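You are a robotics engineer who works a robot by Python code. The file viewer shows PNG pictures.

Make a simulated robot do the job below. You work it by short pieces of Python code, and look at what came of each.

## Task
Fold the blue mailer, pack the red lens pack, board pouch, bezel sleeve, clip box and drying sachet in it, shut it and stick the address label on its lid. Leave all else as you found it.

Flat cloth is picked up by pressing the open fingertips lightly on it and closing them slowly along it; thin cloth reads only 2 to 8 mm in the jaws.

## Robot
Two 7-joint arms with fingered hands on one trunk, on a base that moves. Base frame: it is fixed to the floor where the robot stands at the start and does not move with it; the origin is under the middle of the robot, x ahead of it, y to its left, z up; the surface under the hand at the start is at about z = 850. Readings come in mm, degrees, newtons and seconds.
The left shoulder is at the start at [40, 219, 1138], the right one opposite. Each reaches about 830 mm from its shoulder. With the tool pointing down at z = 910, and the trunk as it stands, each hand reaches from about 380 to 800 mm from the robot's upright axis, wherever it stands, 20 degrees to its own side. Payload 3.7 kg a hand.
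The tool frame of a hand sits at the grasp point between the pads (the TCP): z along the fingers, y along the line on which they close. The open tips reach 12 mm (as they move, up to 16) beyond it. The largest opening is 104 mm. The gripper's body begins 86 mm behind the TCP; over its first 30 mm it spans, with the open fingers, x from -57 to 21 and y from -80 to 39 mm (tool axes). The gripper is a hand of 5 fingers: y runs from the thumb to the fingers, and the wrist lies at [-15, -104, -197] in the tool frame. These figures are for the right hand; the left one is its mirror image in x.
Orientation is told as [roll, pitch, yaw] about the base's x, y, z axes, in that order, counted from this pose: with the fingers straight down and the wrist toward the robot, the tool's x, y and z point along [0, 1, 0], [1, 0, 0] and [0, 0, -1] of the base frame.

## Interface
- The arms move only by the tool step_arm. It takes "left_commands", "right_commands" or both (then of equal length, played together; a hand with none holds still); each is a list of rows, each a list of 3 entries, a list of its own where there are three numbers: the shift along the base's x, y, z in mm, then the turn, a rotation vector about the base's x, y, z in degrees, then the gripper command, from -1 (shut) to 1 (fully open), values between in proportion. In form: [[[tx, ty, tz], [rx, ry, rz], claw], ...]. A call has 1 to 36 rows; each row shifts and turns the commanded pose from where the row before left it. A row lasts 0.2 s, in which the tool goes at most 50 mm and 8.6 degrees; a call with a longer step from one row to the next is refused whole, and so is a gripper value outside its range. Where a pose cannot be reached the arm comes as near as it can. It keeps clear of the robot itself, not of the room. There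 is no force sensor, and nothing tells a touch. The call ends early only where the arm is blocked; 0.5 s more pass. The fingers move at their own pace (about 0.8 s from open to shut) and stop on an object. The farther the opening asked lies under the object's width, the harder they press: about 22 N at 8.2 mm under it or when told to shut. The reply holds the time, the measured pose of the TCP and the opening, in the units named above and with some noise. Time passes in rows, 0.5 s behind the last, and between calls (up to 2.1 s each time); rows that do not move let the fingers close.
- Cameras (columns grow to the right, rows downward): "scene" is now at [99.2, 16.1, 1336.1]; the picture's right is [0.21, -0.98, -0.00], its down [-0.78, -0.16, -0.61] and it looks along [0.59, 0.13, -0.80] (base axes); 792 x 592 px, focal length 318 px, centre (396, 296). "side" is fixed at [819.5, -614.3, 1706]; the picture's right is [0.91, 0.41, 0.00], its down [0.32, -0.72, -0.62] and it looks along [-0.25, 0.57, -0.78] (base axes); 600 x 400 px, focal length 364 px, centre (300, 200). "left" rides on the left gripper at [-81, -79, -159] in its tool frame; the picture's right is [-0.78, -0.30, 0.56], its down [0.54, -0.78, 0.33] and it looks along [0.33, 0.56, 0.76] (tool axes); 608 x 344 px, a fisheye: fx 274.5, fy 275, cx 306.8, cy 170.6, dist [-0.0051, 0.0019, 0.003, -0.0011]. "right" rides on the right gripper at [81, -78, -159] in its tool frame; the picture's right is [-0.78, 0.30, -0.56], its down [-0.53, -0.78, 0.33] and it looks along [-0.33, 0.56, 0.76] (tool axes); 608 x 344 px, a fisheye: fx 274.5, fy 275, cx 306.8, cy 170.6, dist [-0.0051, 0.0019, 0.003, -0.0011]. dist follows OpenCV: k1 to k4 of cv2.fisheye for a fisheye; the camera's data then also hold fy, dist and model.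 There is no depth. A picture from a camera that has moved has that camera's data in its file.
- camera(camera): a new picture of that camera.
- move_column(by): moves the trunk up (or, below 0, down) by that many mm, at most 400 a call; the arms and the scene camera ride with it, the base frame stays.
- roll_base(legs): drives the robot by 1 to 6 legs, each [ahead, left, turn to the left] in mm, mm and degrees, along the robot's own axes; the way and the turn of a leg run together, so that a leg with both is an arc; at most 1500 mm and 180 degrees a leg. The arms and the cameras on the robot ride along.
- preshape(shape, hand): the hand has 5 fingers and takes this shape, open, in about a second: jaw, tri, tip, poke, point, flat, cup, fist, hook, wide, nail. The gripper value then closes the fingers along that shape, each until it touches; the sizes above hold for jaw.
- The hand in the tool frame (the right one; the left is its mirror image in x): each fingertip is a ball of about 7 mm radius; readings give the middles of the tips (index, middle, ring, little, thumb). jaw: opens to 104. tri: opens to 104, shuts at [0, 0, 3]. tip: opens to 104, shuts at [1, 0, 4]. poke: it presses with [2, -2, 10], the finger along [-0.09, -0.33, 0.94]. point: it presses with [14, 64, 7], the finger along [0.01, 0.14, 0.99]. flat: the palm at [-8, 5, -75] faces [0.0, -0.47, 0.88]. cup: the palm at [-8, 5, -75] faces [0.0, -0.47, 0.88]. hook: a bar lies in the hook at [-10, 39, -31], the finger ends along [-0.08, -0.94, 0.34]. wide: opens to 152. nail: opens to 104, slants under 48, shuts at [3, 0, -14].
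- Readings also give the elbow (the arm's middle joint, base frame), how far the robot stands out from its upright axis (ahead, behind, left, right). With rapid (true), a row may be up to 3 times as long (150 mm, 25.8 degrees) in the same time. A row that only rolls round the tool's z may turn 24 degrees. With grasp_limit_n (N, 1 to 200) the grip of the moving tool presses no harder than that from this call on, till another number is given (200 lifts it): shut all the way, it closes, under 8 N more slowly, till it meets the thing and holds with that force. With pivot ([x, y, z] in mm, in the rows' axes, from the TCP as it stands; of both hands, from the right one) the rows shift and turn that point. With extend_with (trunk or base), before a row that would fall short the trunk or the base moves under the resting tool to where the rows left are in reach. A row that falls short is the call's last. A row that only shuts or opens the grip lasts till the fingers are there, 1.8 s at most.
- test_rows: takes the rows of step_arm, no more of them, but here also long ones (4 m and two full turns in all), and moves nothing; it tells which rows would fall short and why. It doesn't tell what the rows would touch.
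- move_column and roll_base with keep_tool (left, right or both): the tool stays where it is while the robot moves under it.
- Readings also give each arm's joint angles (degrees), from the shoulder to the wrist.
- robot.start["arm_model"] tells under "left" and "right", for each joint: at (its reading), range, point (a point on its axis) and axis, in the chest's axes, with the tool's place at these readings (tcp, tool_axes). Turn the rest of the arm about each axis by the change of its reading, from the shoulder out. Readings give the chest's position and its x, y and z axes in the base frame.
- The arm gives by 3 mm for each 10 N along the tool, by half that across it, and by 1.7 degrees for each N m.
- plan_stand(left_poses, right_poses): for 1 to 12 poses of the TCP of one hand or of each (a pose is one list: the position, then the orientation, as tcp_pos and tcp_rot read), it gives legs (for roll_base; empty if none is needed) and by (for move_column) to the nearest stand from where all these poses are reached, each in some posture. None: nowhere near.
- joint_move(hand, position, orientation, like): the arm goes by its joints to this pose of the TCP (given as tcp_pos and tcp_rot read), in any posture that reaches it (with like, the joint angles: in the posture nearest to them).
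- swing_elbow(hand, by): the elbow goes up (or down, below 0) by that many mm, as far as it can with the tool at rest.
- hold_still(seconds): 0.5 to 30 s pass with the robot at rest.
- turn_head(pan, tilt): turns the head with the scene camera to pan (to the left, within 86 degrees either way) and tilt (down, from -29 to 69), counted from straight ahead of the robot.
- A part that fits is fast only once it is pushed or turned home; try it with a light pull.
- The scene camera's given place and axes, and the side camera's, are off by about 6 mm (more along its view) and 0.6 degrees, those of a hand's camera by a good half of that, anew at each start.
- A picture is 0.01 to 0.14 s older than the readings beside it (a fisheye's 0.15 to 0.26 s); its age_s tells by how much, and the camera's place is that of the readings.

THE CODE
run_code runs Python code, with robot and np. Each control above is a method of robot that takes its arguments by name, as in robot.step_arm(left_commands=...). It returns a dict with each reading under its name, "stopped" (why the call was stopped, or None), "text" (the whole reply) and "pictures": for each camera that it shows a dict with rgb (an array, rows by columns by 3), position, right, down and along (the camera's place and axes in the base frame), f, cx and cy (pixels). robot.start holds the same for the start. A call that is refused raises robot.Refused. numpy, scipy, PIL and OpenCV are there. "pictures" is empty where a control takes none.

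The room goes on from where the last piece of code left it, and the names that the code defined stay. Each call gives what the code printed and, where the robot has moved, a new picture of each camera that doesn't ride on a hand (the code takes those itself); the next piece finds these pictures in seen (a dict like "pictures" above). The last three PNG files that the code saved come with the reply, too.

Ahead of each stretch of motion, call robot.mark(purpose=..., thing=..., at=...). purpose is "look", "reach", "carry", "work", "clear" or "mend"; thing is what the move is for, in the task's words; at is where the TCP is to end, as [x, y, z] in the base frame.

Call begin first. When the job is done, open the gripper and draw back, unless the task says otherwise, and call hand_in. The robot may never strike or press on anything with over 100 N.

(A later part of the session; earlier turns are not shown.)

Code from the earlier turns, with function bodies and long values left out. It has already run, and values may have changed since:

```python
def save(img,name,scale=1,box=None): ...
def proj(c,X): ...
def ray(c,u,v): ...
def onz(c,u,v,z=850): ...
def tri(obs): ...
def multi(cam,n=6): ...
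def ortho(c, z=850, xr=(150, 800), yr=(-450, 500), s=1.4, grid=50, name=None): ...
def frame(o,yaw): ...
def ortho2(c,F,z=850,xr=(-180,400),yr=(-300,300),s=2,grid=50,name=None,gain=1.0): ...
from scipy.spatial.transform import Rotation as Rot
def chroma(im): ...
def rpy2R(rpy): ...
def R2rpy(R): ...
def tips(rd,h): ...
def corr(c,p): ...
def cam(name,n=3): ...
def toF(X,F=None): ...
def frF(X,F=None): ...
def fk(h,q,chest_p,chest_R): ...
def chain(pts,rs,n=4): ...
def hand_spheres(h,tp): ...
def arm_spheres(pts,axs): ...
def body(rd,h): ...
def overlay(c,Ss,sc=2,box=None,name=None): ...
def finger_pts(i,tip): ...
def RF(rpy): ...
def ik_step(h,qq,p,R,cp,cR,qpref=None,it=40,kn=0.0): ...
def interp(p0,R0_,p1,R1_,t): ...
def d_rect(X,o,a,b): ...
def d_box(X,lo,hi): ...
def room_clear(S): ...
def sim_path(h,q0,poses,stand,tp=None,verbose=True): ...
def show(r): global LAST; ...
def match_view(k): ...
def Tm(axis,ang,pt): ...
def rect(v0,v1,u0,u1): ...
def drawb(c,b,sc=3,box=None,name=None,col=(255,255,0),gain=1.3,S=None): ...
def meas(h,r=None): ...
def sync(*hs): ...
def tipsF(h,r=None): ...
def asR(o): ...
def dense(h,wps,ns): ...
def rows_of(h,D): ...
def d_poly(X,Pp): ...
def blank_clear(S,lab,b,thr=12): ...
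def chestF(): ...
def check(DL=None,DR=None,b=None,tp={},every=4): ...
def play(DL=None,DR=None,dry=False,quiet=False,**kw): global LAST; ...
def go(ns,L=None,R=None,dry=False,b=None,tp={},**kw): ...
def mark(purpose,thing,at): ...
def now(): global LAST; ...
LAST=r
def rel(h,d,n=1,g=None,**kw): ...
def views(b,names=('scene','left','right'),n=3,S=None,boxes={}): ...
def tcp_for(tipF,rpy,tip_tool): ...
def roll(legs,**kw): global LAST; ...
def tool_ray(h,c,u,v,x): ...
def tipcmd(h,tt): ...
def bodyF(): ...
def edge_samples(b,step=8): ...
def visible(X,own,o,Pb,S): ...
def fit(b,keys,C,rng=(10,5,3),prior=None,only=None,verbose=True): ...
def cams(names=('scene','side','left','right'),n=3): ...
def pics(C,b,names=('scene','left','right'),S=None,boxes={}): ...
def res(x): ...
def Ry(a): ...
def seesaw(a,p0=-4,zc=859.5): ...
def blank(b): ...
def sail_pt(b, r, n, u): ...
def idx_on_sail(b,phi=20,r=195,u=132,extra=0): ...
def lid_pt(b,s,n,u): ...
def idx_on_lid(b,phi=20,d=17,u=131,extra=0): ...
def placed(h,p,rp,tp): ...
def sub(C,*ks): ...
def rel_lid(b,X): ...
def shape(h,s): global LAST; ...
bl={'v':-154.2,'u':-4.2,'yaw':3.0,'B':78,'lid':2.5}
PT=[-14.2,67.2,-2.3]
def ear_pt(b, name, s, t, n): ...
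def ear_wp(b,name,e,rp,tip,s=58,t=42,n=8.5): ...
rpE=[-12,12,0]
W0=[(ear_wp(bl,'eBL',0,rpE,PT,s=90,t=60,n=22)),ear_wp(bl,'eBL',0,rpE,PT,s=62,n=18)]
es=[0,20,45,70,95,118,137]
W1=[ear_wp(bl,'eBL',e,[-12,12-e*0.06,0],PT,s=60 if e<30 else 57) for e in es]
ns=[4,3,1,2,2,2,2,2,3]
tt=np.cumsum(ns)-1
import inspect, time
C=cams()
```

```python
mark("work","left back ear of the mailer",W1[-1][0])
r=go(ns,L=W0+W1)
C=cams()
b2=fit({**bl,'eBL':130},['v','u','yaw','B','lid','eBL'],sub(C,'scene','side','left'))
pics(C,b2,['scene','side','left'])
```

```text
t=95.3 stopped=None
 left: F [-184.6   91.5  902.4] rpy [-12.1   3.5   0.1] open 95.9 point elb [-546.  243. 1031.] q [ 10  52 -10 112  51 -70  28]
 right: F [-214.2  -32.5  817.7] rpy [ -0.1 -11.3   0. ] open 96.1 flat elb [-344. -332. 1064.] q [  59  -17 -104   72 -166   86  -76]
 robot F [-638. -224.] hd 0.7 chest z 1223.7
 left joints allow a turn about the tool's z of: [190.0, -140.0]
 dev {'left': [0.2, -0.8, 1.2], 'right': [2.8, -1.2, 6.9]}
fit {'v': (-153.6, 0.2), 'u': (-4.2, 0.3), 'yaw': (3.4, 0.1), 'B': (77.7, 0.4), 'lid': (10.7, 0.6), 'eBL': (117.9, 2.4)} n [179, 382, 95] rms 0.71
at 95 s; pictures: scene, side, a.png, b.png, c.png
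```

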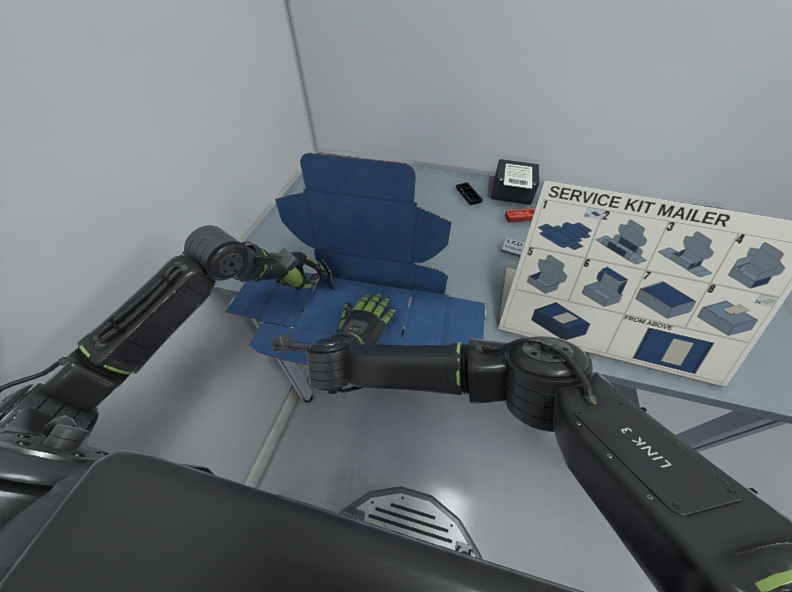

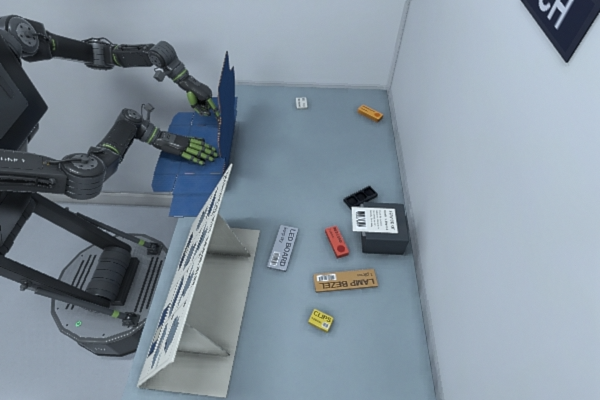

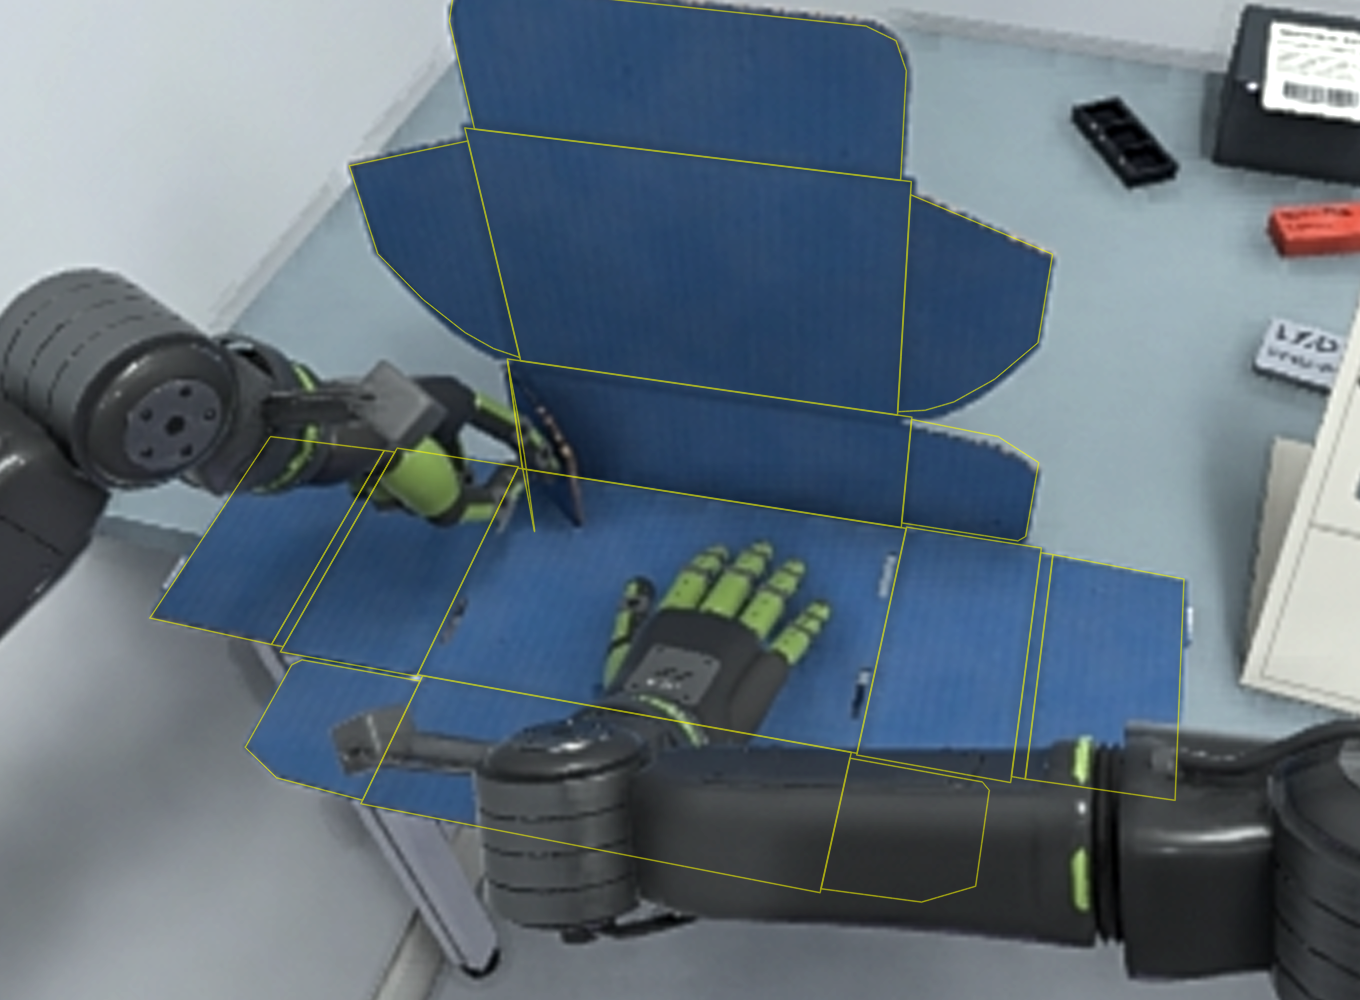

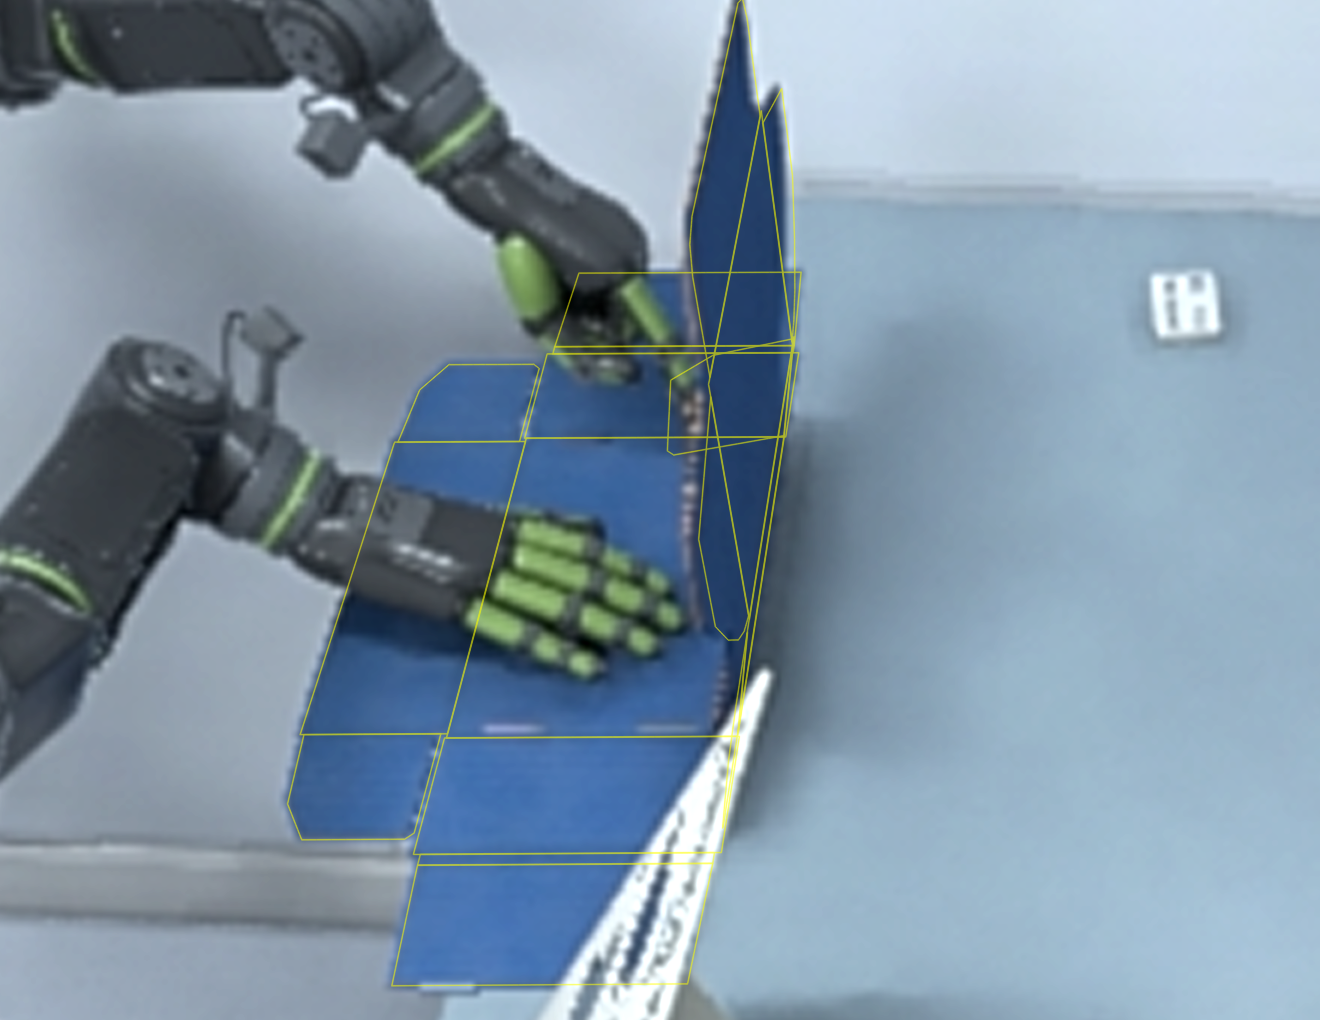

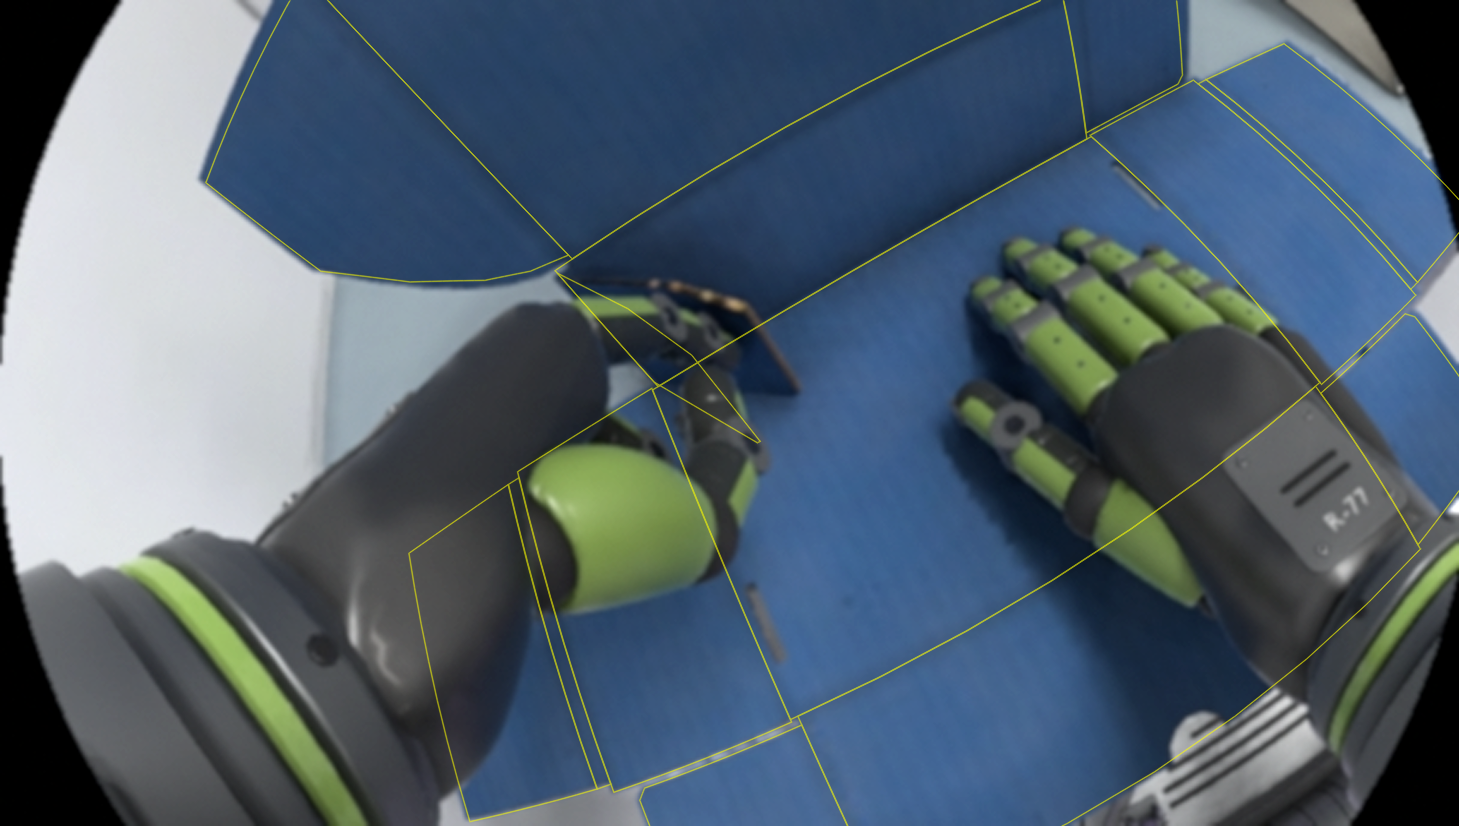

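```python
Wr=[ear_wp(bl,'eBL',e,rp,PT,58,42,8.5) for e,rp in ((112,(-12,5,0)),(88,(-12,6,0)),(62,(-12,7,0)))]
Wr[-1]=(Wr[-1][0]+np.array([-6,8,4]),Wr[-1][1])
for w in Wr: print(np.round(w[0],1),w[1])
mark("clear","left back ear of the mailer",Wr[-1][0])
r=go([3,2,2],L=Wr)
robot.hold_still(seconds=0.5) if False else None
C=cams()
b2=fit({**bl,'eBL':85,'B':80},['v','u','yaw','B','lid','eBL'],sub(C,'scene','side','left'))
pics(C,b2,['scene','side','left'])
```

```text
[-197.5  113.8  905.1] (-12, 5, 0)
[-199.5  138.1  906.4] (-12, 6, 0)
[-196.5  170.8  909.4] (-12, 7, 0)
t=97.2 stopped=None
 left: F [-196.5  170.7  910. ] rpy [-11.9   6.9   0. ] open 95.9 point elb [-563.  269. 1067.] q [  6  60  -2 104  65 -69  17]
 right: F [-214.   -32.5  817.7] rpy [  0.  -11.3   0. ] open 96.1 flat elb [-343. -333. 1067.] q [  59  -16 -104   72 -166   86  -76]
 robot F [-638. -224.] hd 0.7 chest z 1223.7
 left joints allow a turn about the tool's z of: [160.0, -170.0]
 dev {'left': [-0.1, -0.1, 0.6], 'right': [3.0, -1.2, 6.9]}
fit {'v': (-153.5, 0.2), 'u': (-4.0, 0.2), 'yaw': (3.1, 0.1), 'B': (76.4, 0.4), 'lid': (11.2, 0.5), 'eBL': (96.7, 0.7)} n [189, 395, 102] rms 0.55
at 97 s; pictures: scene, side, a.png, b.png, c.png
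```

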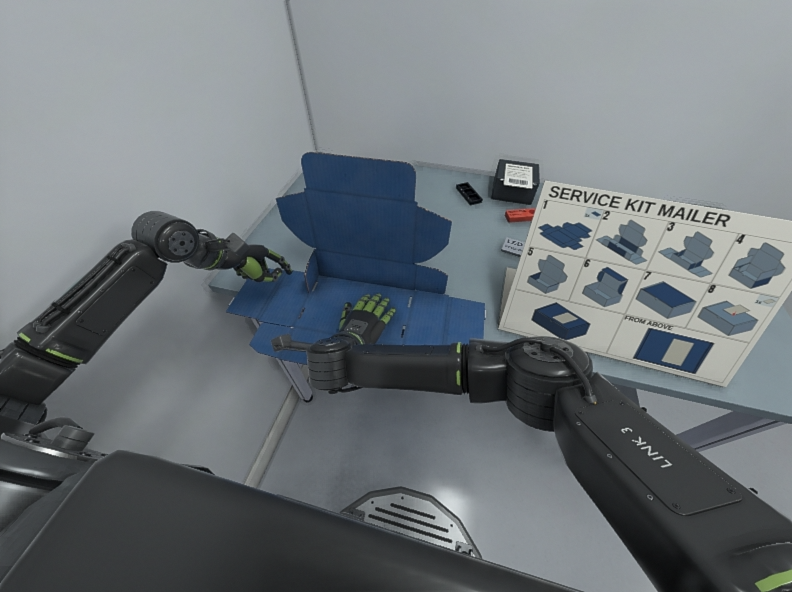

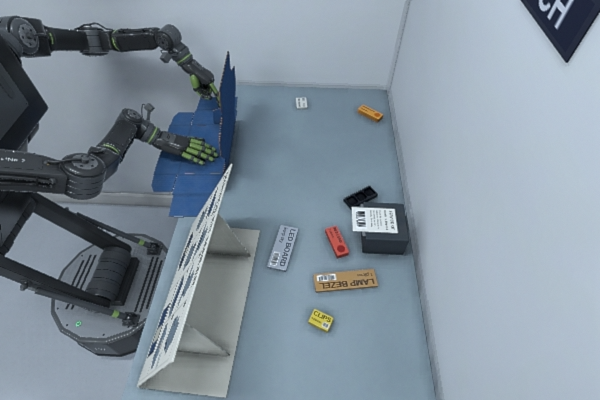

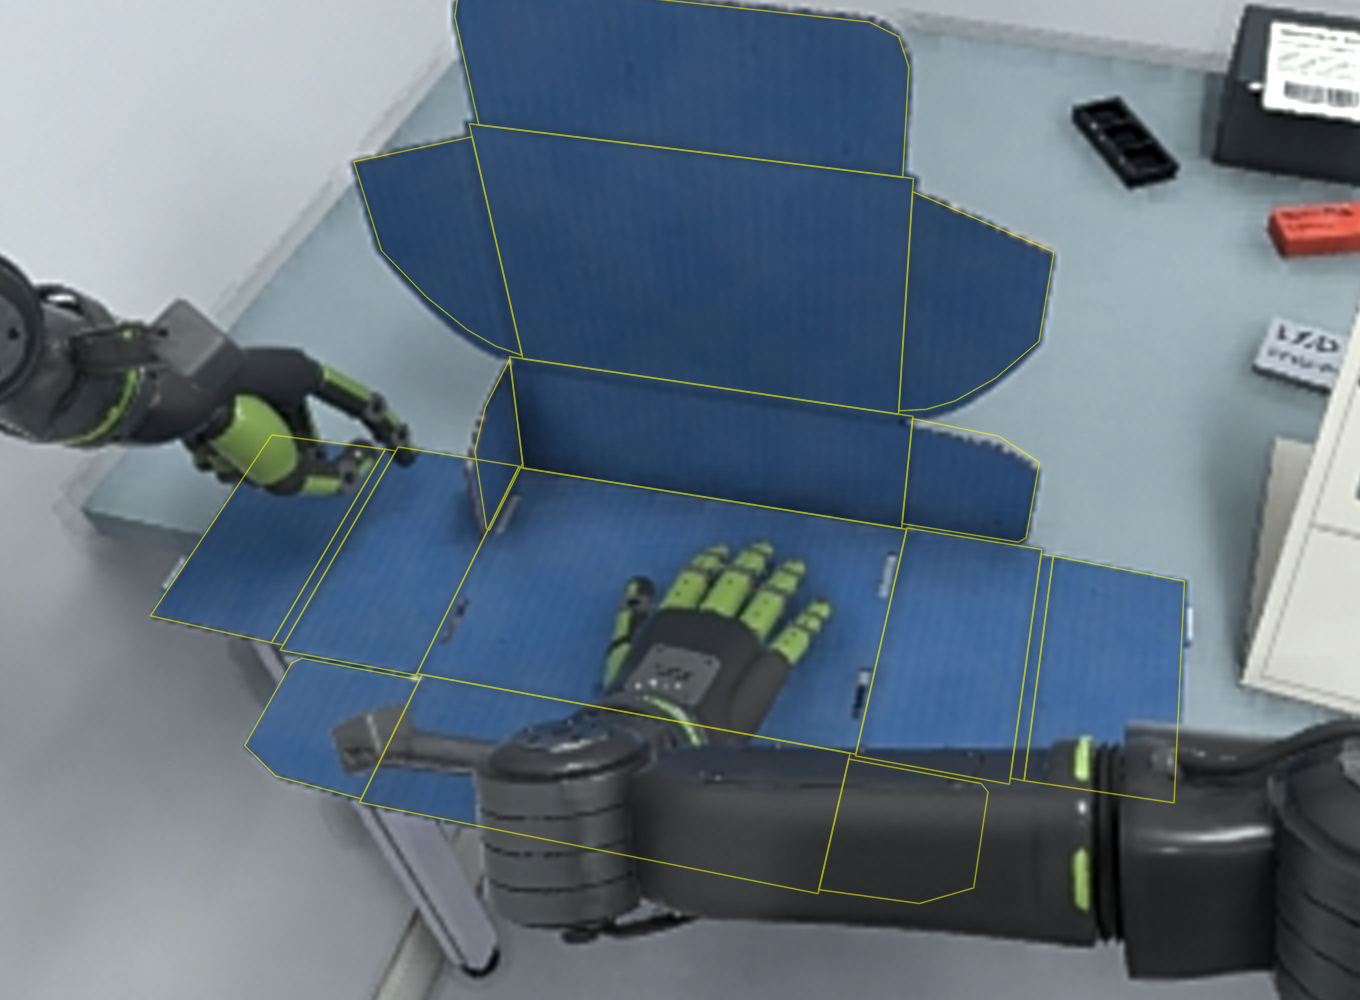

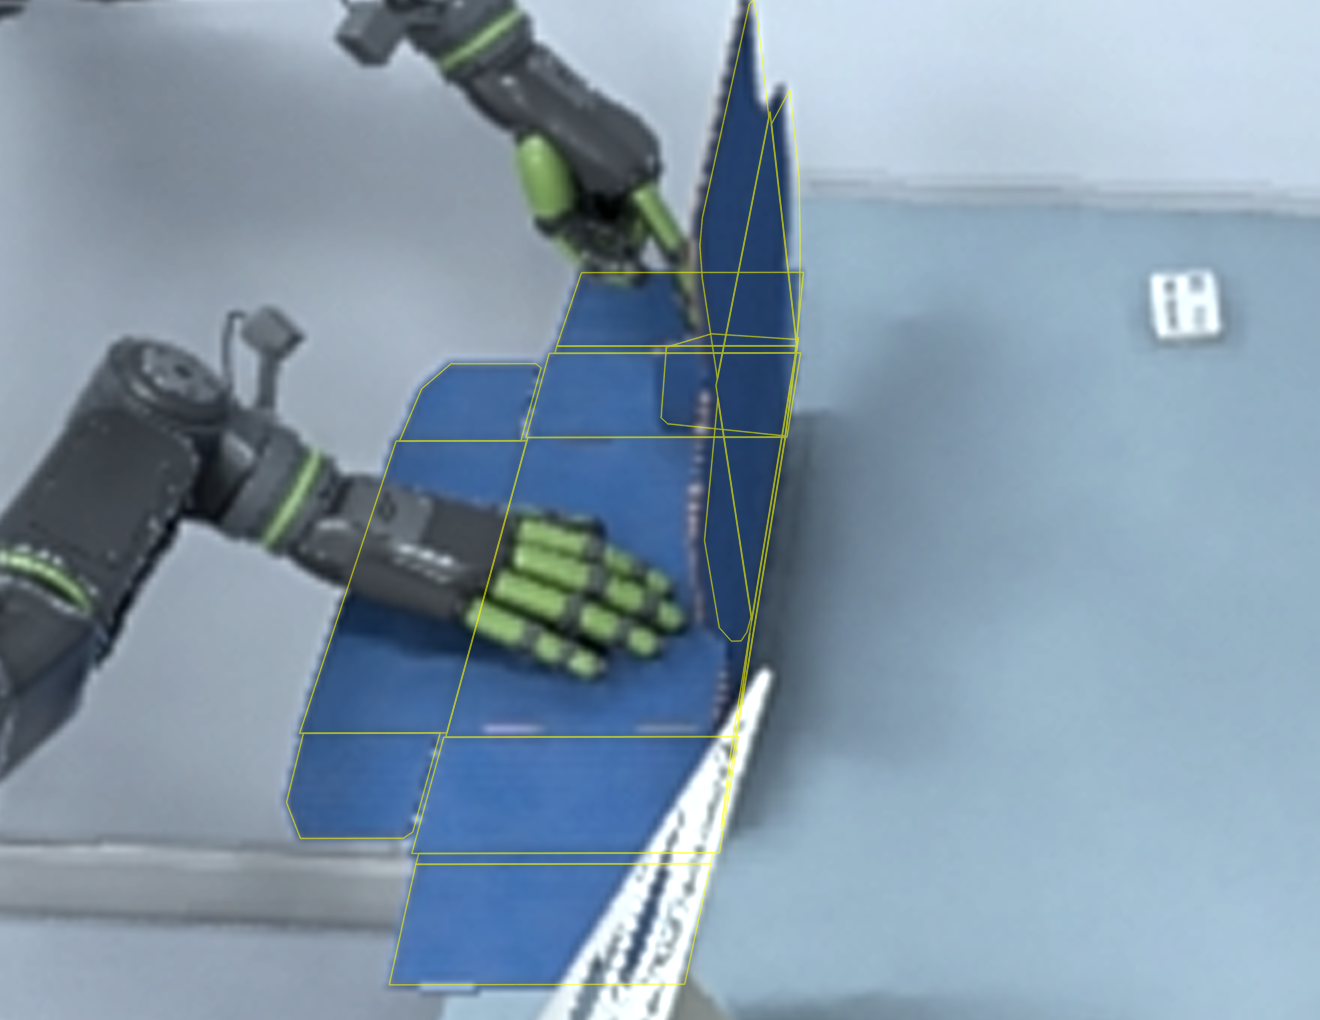

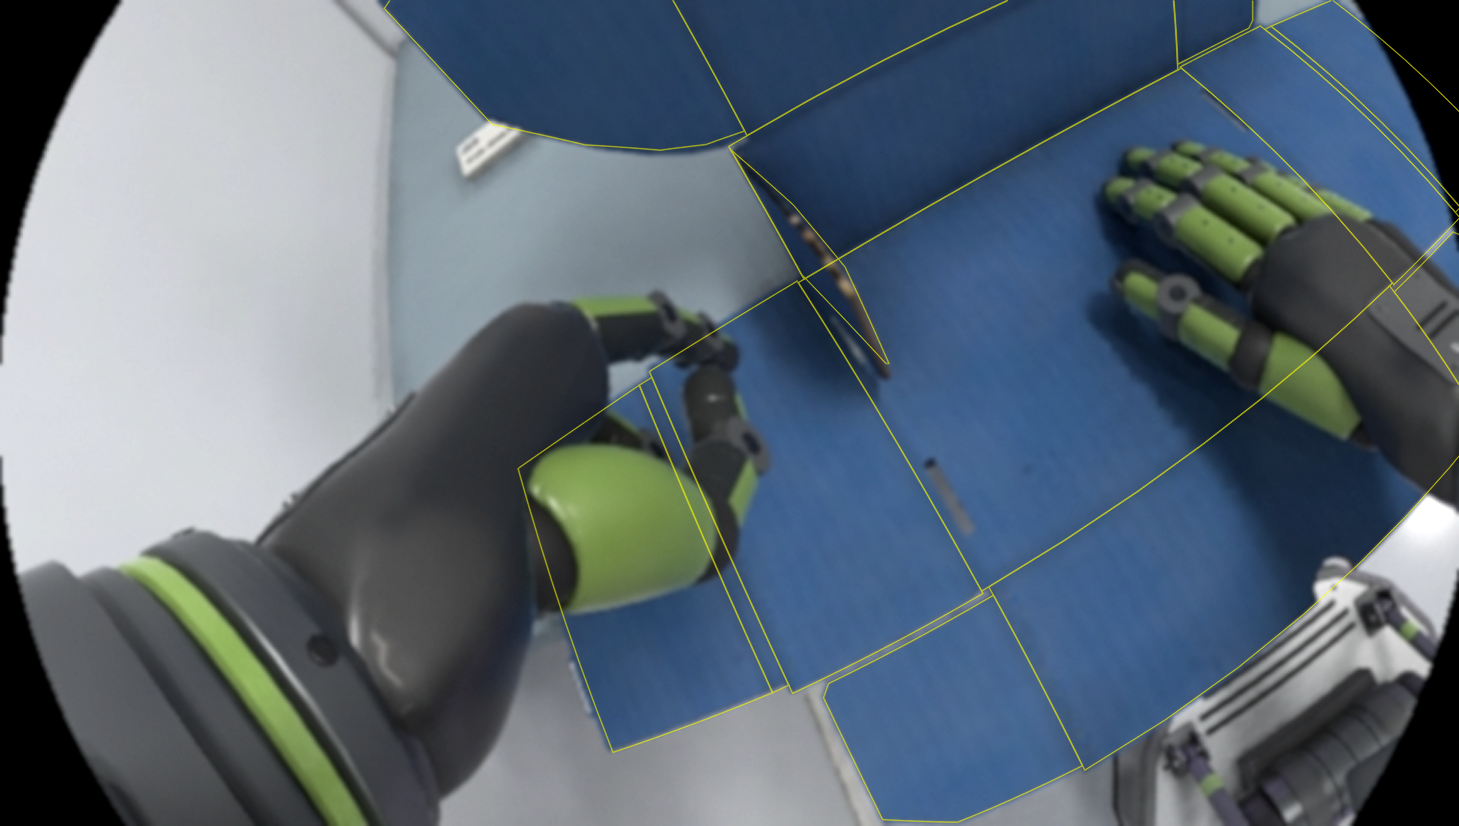

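```python
C=cams()
Bk=blank({**bl,'eBL':90,'B':83})
print(Bk['eBL'].round(1))
b3={**bl,'v':-153.8,'u':-4.1,'yaw':3.1,'eBL':93,'B':83,'lid':4}
cen=proj(C['scene'],frF([-100,110,890]))
drawb(C['scene'],b3,10,(int(cen[0]-45),int(cen[1]-40),int(cen[0]+45),int(cen[1]+40)),'a.png')
cen=proj(C['left'],frF([-100,110,890]))
drawb(C['left'],b3,8,(int(cen[0]-70),int(cen[1]-60),int(cen[0]+70),int(cen[1]+70)),'b.png')
cen=proj(C['scene'],frF([-70,-150,890]))
drawb(C['scene'],b3,10,(int(cen[0]-45),int(cen[1]-40),int(cen[0]+45),int(cen[1]+40)),'c.png')
```

```text
[[ -83.5  116.7  855. ]
 [-150.9  113.1  863.3]
 [-154.4  113.   867.7]
 [-148.1  113.3  919.3]
 [-122.7  114.6  929.3]
 [ -74.7  117.1  926.4]]
at 97 s; pictures: a.png, b.png, c.png
```

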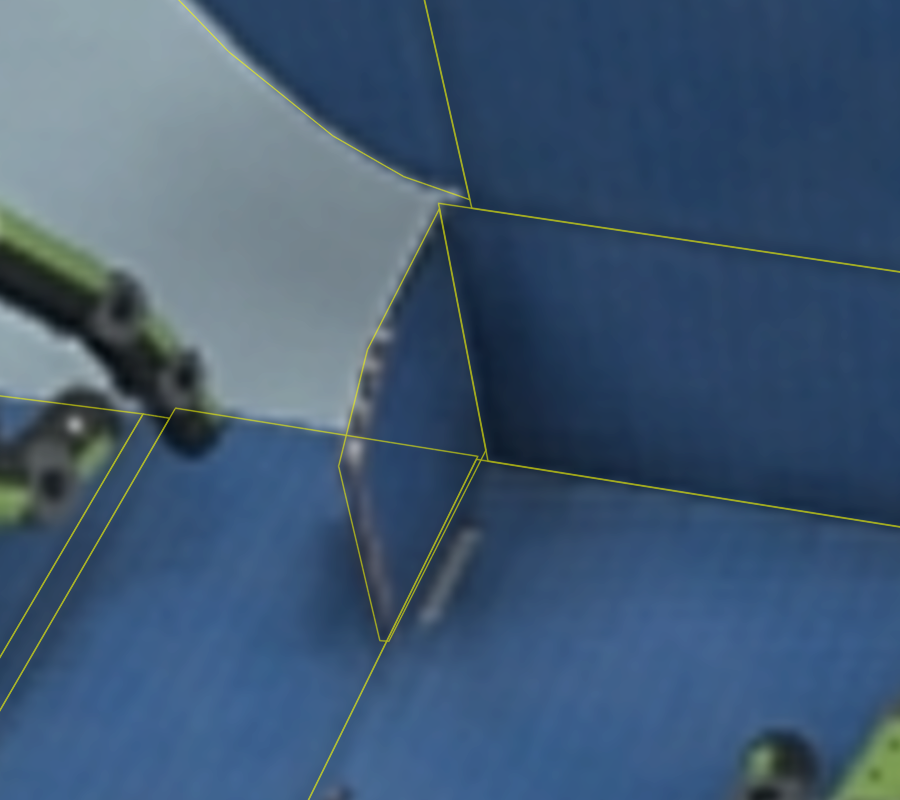

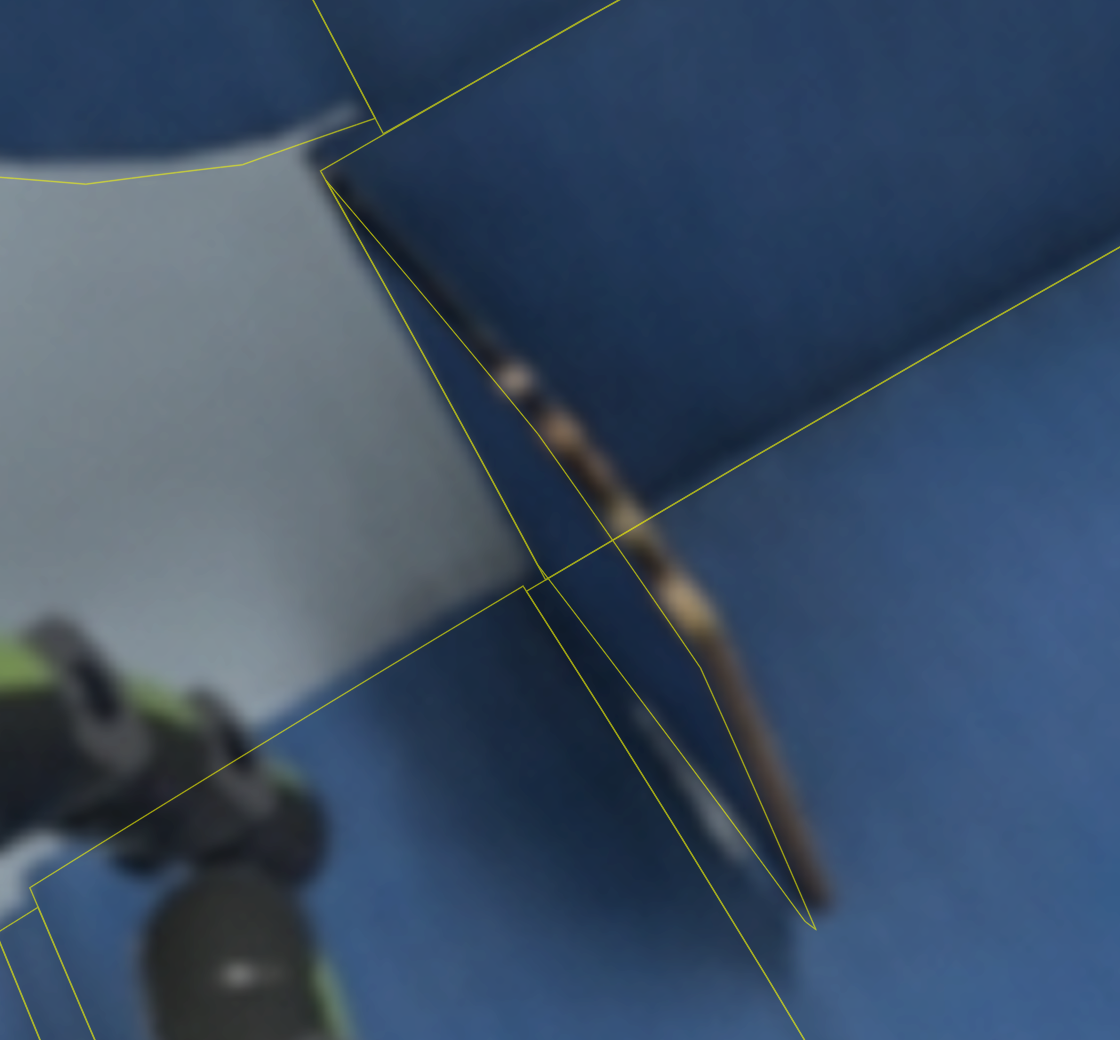

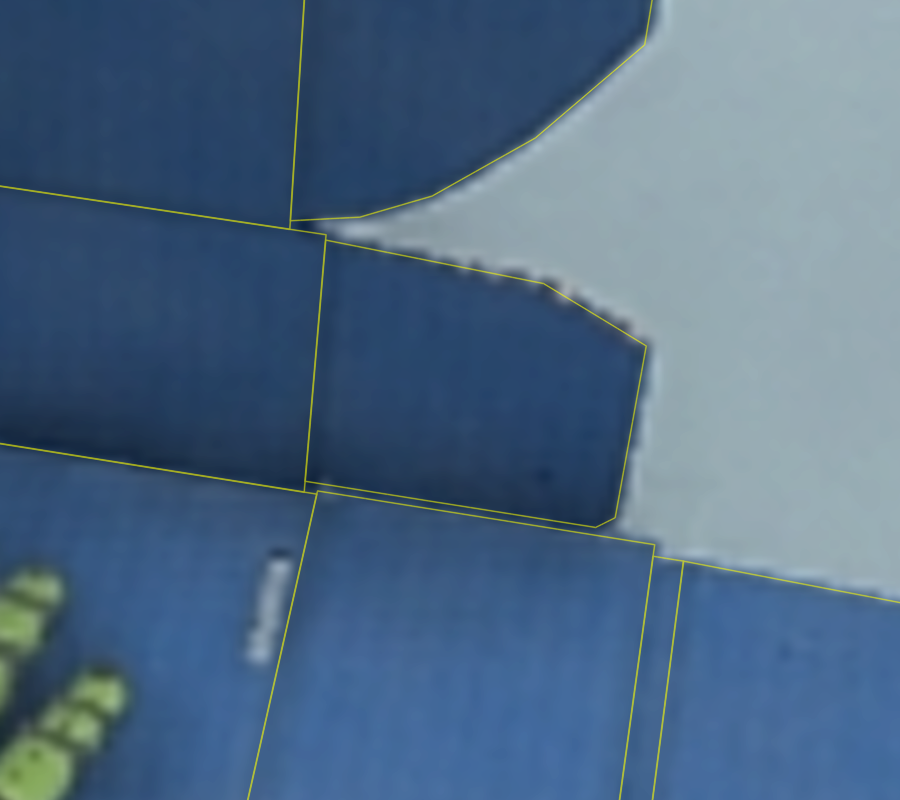

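```python
bl={'v':-153.8,'u':-4.1,'yaw':3.1,'eBL':95,'B':82,'lid':5}
for h in ('left','right'):
    m=robot.start['arm_model'][h]
    print(h,[ (j['range']) for j in m['joints']] if 'joints' in m else m)
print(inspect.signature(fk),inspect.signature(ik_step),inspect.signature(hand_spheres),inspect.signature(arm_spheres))
print(LAST.keys())
S,lab=hand_spheres('left',LAST['left_fingertips'])
for s,l in zip(S,lab): print(l,s.round(0),end='; ')
print(LAST['left_fingertips'])
import linecache
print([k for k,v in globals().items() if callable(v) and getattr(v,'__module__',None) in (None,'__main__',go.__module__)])
```

```text
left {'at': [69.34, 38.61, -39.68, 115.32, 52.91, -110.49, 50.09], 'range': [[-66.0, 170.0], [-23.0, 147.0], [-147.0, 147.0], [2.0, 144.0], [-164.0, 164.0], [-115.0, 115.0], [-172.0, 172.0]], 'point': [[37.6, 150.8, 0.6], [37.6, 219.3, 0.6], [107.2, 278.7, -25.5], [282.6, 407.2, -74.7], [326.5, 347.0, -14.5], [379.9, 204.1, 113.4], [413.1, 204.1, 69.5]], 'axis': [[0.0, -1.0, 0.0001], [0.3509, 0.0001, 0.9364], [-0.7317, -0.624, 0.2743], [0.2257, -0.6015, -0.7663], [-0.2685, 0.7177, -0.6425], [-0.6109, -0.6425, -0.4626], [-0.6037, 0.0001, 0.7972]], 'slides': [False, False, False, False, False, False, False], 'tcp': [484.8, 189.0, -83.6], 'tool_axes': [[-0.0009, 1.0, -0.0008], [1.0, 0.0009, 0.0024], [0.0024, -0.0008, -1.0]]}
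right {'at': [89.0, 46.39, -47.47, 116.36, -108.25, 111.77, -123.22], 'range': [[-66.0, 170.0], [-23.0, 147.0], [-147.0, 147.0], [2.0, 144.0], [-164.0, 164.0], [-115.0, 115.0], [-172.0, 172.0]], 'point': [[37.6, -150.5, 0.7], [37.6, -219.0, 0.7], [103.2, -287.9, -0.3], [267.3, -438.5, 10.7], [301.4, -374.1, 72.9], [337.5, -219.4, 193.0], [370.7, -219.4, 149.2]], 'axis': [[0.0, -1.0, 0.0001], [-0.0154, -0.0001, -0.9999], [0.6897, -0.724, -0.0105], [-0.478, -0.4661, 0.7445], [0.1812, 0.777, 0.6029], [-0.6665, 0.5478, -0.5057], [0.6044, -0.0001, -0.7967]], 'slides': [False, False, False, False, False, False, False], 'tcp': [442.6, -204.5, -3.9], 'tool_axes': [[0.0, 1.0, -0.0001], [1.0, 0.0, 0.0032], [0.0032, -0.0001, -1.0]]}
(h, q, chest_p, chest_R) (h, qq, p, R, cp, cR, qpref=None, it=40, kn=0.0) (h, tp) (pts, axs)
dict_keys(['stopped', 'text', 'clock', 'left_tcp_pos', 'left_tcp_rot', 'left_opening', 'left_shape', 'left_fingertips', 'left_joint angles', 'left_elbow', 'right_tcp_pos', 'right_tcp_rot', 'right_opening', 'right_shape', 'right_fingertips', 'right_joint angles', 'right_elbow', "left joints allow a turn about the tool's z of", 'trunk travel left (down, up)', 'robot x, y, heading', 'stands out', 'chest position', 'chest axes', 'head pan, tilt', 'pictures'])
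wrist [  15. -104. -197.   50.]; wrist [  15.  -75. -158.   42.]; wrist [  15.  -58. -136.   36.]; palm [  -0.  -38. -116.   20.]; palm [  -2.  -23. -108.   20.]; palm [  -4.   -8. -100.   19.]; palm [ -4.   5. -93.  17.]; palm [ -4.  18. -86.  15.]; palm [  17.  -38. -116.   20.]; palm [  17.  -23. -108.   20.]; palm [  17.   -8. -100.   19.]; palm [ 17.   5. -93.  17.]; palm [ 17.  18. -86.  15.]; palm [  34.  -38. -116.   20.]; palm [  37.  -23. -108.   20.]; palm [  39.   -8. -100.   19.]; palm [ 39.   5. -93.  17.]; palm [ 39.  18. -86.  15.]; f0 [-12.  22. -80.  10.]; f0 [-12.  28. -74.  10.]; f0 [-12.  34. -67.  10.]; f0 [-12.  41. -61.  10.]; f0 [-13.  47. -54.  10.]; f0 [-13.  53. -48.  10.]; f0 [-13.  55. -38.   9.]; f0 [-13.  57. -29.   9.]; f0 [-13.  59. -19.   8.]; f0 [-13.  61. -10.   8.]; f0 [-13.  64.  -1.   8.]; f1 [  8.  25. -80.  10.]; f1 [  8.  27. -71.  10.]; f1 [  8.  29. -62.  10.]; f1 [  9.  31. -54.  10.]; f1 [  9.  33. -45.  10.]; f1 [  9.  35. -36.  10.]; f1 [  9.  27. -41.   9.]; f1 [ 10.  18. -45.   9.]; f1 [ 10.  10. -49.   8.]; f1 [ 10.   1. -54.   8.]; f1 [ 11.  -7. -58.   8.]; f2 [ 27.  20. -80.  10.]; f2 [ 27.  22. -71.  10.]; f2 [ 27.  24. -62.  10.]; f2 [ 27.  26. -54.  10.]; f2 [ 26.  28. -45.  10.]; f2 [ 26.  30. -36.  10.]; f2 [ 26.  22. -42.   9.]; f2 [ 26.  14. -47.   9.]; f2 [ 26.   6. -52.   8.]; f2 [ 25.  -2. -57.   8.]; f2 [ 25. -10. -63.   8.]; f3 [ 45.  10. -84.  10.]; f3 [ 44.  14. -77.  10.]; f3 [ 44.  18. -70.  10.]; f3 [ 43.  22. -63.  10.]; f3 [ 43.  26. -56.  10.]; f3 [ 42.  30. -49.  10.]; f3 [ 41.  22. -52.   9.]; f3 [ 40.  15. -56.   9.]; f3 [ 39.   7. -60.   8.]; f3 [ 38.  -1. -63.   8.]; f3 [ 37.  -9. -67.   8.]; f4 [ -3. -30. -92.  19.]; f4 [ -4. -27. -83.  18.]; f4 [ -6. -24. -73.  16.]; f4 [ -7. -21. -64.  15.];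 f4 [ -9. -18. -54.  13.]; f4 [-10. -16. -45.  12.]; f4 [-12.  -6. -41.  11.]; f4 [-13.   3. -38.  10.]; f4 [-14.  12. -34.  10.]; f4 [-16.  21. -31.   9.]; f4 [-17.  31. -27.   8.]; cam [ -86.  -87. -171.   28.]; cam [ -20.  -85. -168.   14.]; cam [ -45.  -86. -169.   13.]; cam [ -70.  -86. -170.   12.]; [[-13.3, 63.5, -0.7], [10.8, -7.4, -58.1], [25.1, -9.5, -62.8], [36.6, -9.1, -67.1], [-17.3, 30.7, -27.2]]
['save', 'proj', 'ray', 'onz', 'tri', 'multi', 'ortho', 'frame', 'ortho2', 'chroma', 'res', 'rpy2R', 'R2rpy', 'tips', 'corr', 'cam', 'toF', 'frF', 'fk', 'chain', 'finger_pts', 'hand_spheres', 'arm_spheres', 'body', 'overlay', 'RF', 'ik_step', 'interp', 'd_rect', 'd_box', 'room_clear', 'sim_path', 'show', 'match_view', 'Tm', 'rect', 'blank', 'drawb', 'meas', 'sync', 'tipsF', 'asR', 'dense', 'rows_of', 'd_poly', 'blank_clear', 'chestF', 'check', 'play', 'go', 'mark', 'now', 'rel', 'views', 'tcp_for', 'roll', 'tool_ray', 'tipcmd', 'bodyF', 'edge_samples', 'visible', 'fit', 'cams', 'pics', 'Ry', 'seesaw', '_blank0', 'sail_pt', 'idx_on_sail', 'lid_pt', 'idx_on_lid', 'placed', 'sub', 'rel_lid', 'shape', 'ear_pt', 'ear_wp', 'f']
at 97 s; pictures: none, as the robot has not moved
```

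```python
RNG=np.array(robot.start['arm_model']['left']['range'])
def iks(h,p,rp,stand=None,n=60,seed=0,show_=True):
    if stand is None: cp,cR=chestF()
    else: cp=np.array([stand[0],stand[1],stand[3]],float); cR=Rot.from_euler('z',stand[2],degrees=True).as_matrix()
    rs=np.random.RandomState(seed); out=[]
    for i in range(n):
        q0=np.array([rs.uniform(-30,90),rs.uniform(0,90),rs.uniform(-70,40),rs.uniform(60,130),rs.uniform(-120,120),rs.uniform(-100,100),rs.uniform(-120,120)])
        q,ep,er=ik_step(h,q0,np.array(p,float),asR(rp),cp,cR,it=80)
        if ep<1 and er<0.5:
            _,_,pts,axs=fk(h,q,cp,cR); mg=np.minimum(q-RNG[:,0],RNG[:,1]-q).min()
            out.append((q,pts[3],mg,min(room_clear(arm_spheres(pts,axs)).values())))
    out.sort(key=lambda o:(np.sign(o[0][5]),o[1][2]))
    if show_:
        last=None
        for q,e,mg,cl in out:
            if last is None or np.abs(q-last).max()>22: print('  ',q.round().astype(int),'elb',e.round(),'mg',round(mg),'clr',round(cl)); last=q
    return out
PTL=np.array([-13.3,63.5,-0.7]); PTR=np.array([13.5,64,3.0])
print('left hold'); rpH=(0,15,-90); pH=tcp_for((-150,15,859),rpH,PTL); print(pH); o=iks('left',pH,rpH)
S,lab=placed('left',pH,rpH,LAST['left_fingertips']); print(blank_clear(S,lab,{**bl,'F':130},25))
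print('right ear'); w=ear_wp(bl,'eBR',0,(12,12,0),PTR,58,42,14); print(w); o=iks('right',w[0],w[1])
for rp in ((0,-40,0),(0,-40,30)):
    p=tcp_for((-293,-60,835),rp,PTR); print('front',rp,p); o=iks('right',p,rp)
print('roll'); o=iks('right',(-165,-100,915),(0,-20,90))
```

```text
left hold
[-136.7          76.5174633   874.75886129]
   [  38   21   -5   74   45 -110  -83] elb [-401.  112. 1004.] mg 5 clr 166
   [ 43  34 -28  74  66 -98 -74] elb [-407.  171. 1040.] mg 17 clr 134
   [  54  -15   54   74  -32 -115 -129] elb [-340.  -66. 1053.] mg 0 clr 181
   [ 46  39 -37  74  73 -93 -72] elb [-406.  189. 1059.] mg 22 clr 119
   [  57  -17   60   74  -38 -113 -132] elb [-334.  -74. 1066.] mg 2 clr 186
   [ 49  42 -44  74  78 -89 -71] elb [-405.  199. 1073.] mg 26 clr 110
   [ 67  49 -76  74  97 -74 -71] elb [-394.  225. 1138.] mg 41 clr 92
   [ 103   39 -144   74  146  -48  -89] elb [-349.  189. 1266.] mg 3 clr 118
   [ 105   -5  147   74 -113  -63 -145] elb [-289.  -15. 1287.] mg 0 clr 190
   [  38   18   -2   74 -140  112   95] elb [-399.   99. 1000.] mg 3 clr 164
   [ 54 -15  54  74 148 115  51] elb [-340.  -66. 1053.] mg 0 clr 181
   [  48   40  -41   74 -104   90  108] elb [-406.  195. 1067.] mg 25 clr 113
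   [ 58 -17  62  74 140 112  47] elb [-332.  -77. 1070.] mg 3 clr 187
   [ 53  44 -53  74 -96  84 109] elb [-403.  210. 1092.] mg 31 clr 101
   [ 66 -20  75  74 127 106  41] elb [-319.  -91. 1105.] mg 3 clr 189
   [ 68  49 -78  74 -82  73 109] elb [-393.  226. 1142.] mg 42 clr 91
   [ 78 -21  96  74 110  95  34] elb [-303.  -94. 1162.] mg 2 clr 191
   [  95   44 -127   74  -50   54  100] elb [-364.  211. 1234.] mg 20 clr 101
{'base': (-1, 'f0'), 'F': (22, 'f0'), 'B': (13, 'f3'), 'lid': (10, 'palm'), 'tuck': (11, 'wrist'), 'eBL': (14, 'f4'), 'wL': (11, 'wrist')}
right ear
(array([-110.84287969, -187.46977522,  904.57402953]), (12, 12, 0))
   [ 33 -15 -19  84  -3 -93  28] elb [-414. -348.  981.] mg 8 clr 125
   [ 44   3 -43  84  21 -90  51] elb [-365. -439. 1007.] mg 25 clr 123
   [ 58  13 -65  84  39 -80  66] elb [-326. -489. 1065.] mg 35 clr 124
   [ 111   -3 -145   84   90  -25   98] elb [-295. -410. 1321.] mg 2 clr 129
   [  41   -1  -37   84 -164   91 -134] elb [-376. -421.  997.] mg 0 clr 123
   [  56   12  -62   84 -143   82 -115] elb [-331. -485. 1057.] mg 21 clr 124
   [  90   14 -111   84 -114   53  -92] elb [-284. -494. 1216.] mg 36 clr 127
   [ 109   -1 -143   84  -93   28  -83] elb [-292. -420. 1314.] mg 4 clr 129
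front (0, -40, 0) [-343.95520719  -73.5         796.15972631]
   [  0  -8 -81  80 -78 -82  91] elb [-592. -377.  913.] mg 15 clr 327
   [ -18  -14  -60   80 -101  -61   91] elb [-681. -346.  933.] mg 9 clr 327
   [  27  -11 -112   80  -43 -107  105] elb [-463. -360.  948.] mg 8 clr 236
   [ -24  -18  -53   80 -111  -54   93] elb [-706. -328.  948.] mg 5 clr 327
   [  3  -8 -84  80 105  84 -89] elb [-578. -379.  913.] mg 15 clr 327
   [-15 -13 -64  80  83  65 -90] elb [-666. -354.  927.] mg 10 clr 327
   [-29 -22 -47  80  59  48 -83] elb [-724. -310.  965.] mg 1 clr 327
front (0, -40, 30) [-330.37850388  -97.16894655  796.15972631]
   [ -5  11 -66 100 -72 -38  76] elb [-616. -482.  910.] mg 34 clr 277
   [-24  -2 -44 100 -77 -14  62] elb [-710. -415.  929.] mg 21 clr 274
   [  26   14 -102  100  -56  -68   94] elb [-461. -497.  943.] mg 37 clr 230
   [-29  -9 -36 100 -68  -5  45] elb [-735. -379.  945.] mg 14 clr 271
   [-31 -11 -34 100 -48  -3  22] elb [-741. -368.  951.] mg 12 clr 269
   [-32 -12 -33 100 -24  -2  -2] elb [-744. -363.  954.] mg 11 clr 269
   [-32 -13 -32 100  16  -2 -43] elb [-746. -358.  957.] mg 10 clr 274
   [-33 -14 -31 100  43  -2 -71] elb [-748. -353.  959.] mg 9 clr 281
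   [ -36  -20  -26  100   75   -9 -109] elb [-756. -325.  975.] mg 3 clr 276
   [  -2   12  -69  100  110   41 -102] elb [-601. -488.  911.] mg 35 clr 277
   [ 20  15 -95 100 120  62 -90] elb [-493. -502.  931.] mg 38 clr 255
   [ -27   -6  -40  100  104   10 -124] elb [-724. -397.  937.] mg 17 clr 273
   [-32 -13 -33 100 161   2 172] elb [-744. -362.  954.] mg 0 clr 269
   [ -32  -13  -32  100 -164    2  137] elb [-746. -358.  957.] mg 0 clr 275
   [ -37  -23  -24  100 -103   12   67] elb [-759. -311.  983.] mg 0 clr 275
roll
   [ 33 -12 -17  76  52 -85 -61] elb [-411. -367.  977.] mg 11 clr 70
   [ 42   3 -40  76  72 -69 -52] elb [-374. -443.  998.] mg 26 clr 68
   [ 54  13 -64  76  92 -52 -49] elb [-337. -492. 1049.] mg 36 clr 68
   [ 71  17 -90  76 118 -35 -56] elb [-304. -509. 1122.] mg 40 clr 69
   [  85   13 -114   76  158  -24  -79] elb [-285. -494. 1191.] mg 6 clr 74
   [  94    8 -130   76 -164  -23 -107] elb [-280. -467. 1234.] mg 0 clr 84
   [  36   -5  -28   76 -119   78  124] elb [-395. -404.  981.] mg 18 clr 69
   [ 49  10 -55  76 -96  58 131] elb [-350. -477. 1027.] mg 33 clr 68
   [ 63  16 -79  76 -75  42 129] elb [-317. -506. 1090.] mg 39 clr 68
   [ 76  16 -99  76 -50  30 118] elb [-295. -507. 1148.] mg 39 clr 70
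   [  85   14 -113   76  -24   24  102] elb [-286. -495. 1188.] mg 34 clr 74
   [  93    9 -128   76   12   23   76] elb [-280. -470. 1230.] mg 19 clr 83
   [ 100    1 -143   76   46   29   54] elb [-282. -433. 1266.] mg 4 clr 92
at 97 s; pictures: none, as the robot has not moved
```

```python
rpH=(0,15,-86)
def T_(tip,rp,tt,g=None): return (tcp_for(tip,rp,tt),rp) if g is None else (tcp_for(tip,rp,tt),rp,g)
print(tipsF('left')[0].round(1))
HL=[T_((-146,150,950),(-8,9,-18),PTL),T_((-168,85,950),(-3,12,-55),PTL),T_((-160,24,895),rpH,PTL),T_((-156,15,868),rpH,PTL),T_((-156,15,854),rpH,PTL)]
HR=[((-222,-45,850),(0,-8,0)),((-225,-135,895),(6,0,0)),((-195,-205,912),(12,8,0)),((-185,-215,914),(12,10,0)),((-182,-217,914),(12,10,0))]
nsH=[3,5,5,2,2]
go(nsH,L=HL,R=HR,dry=True,b=bl)
S,lab=placed('left',HL[-1][0],rpH,LAST['left_fingertips']); print(blank_clear(S,lab,{**bl,'F':132},25))
```

```text
[-133.1  157.8  905.8]
  row 0 right {'base': (1, 'f1')}
  row 16 left {'base': (-6, 'f0')}
 check {'lLwall': (28, 2), 'rtable': (3, 0), 'ltable': (-4, 16), 'rboard': (36, 16)} {'left': [43, 40, -35, 77, 72, -91, -68], 'right': [38, 13, -48, 107, -157, 96, -120]}
 max step {'left_commands': (23, np.float64(7.7)), 'right_commands': (23, np.float64(2.0))}
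 test: ['every row is in reach']
{'base': (-6, 'f0'), 'F': (12, 'f4'), 'B': (20, 'f3'), 'lid': (19, 'palm'), 'tuck': (24, 'wrist'), 'eBL': (15, 'f4'), 'wL': (22, 'wrist')}
at 97 s; pictures: scene, side
```

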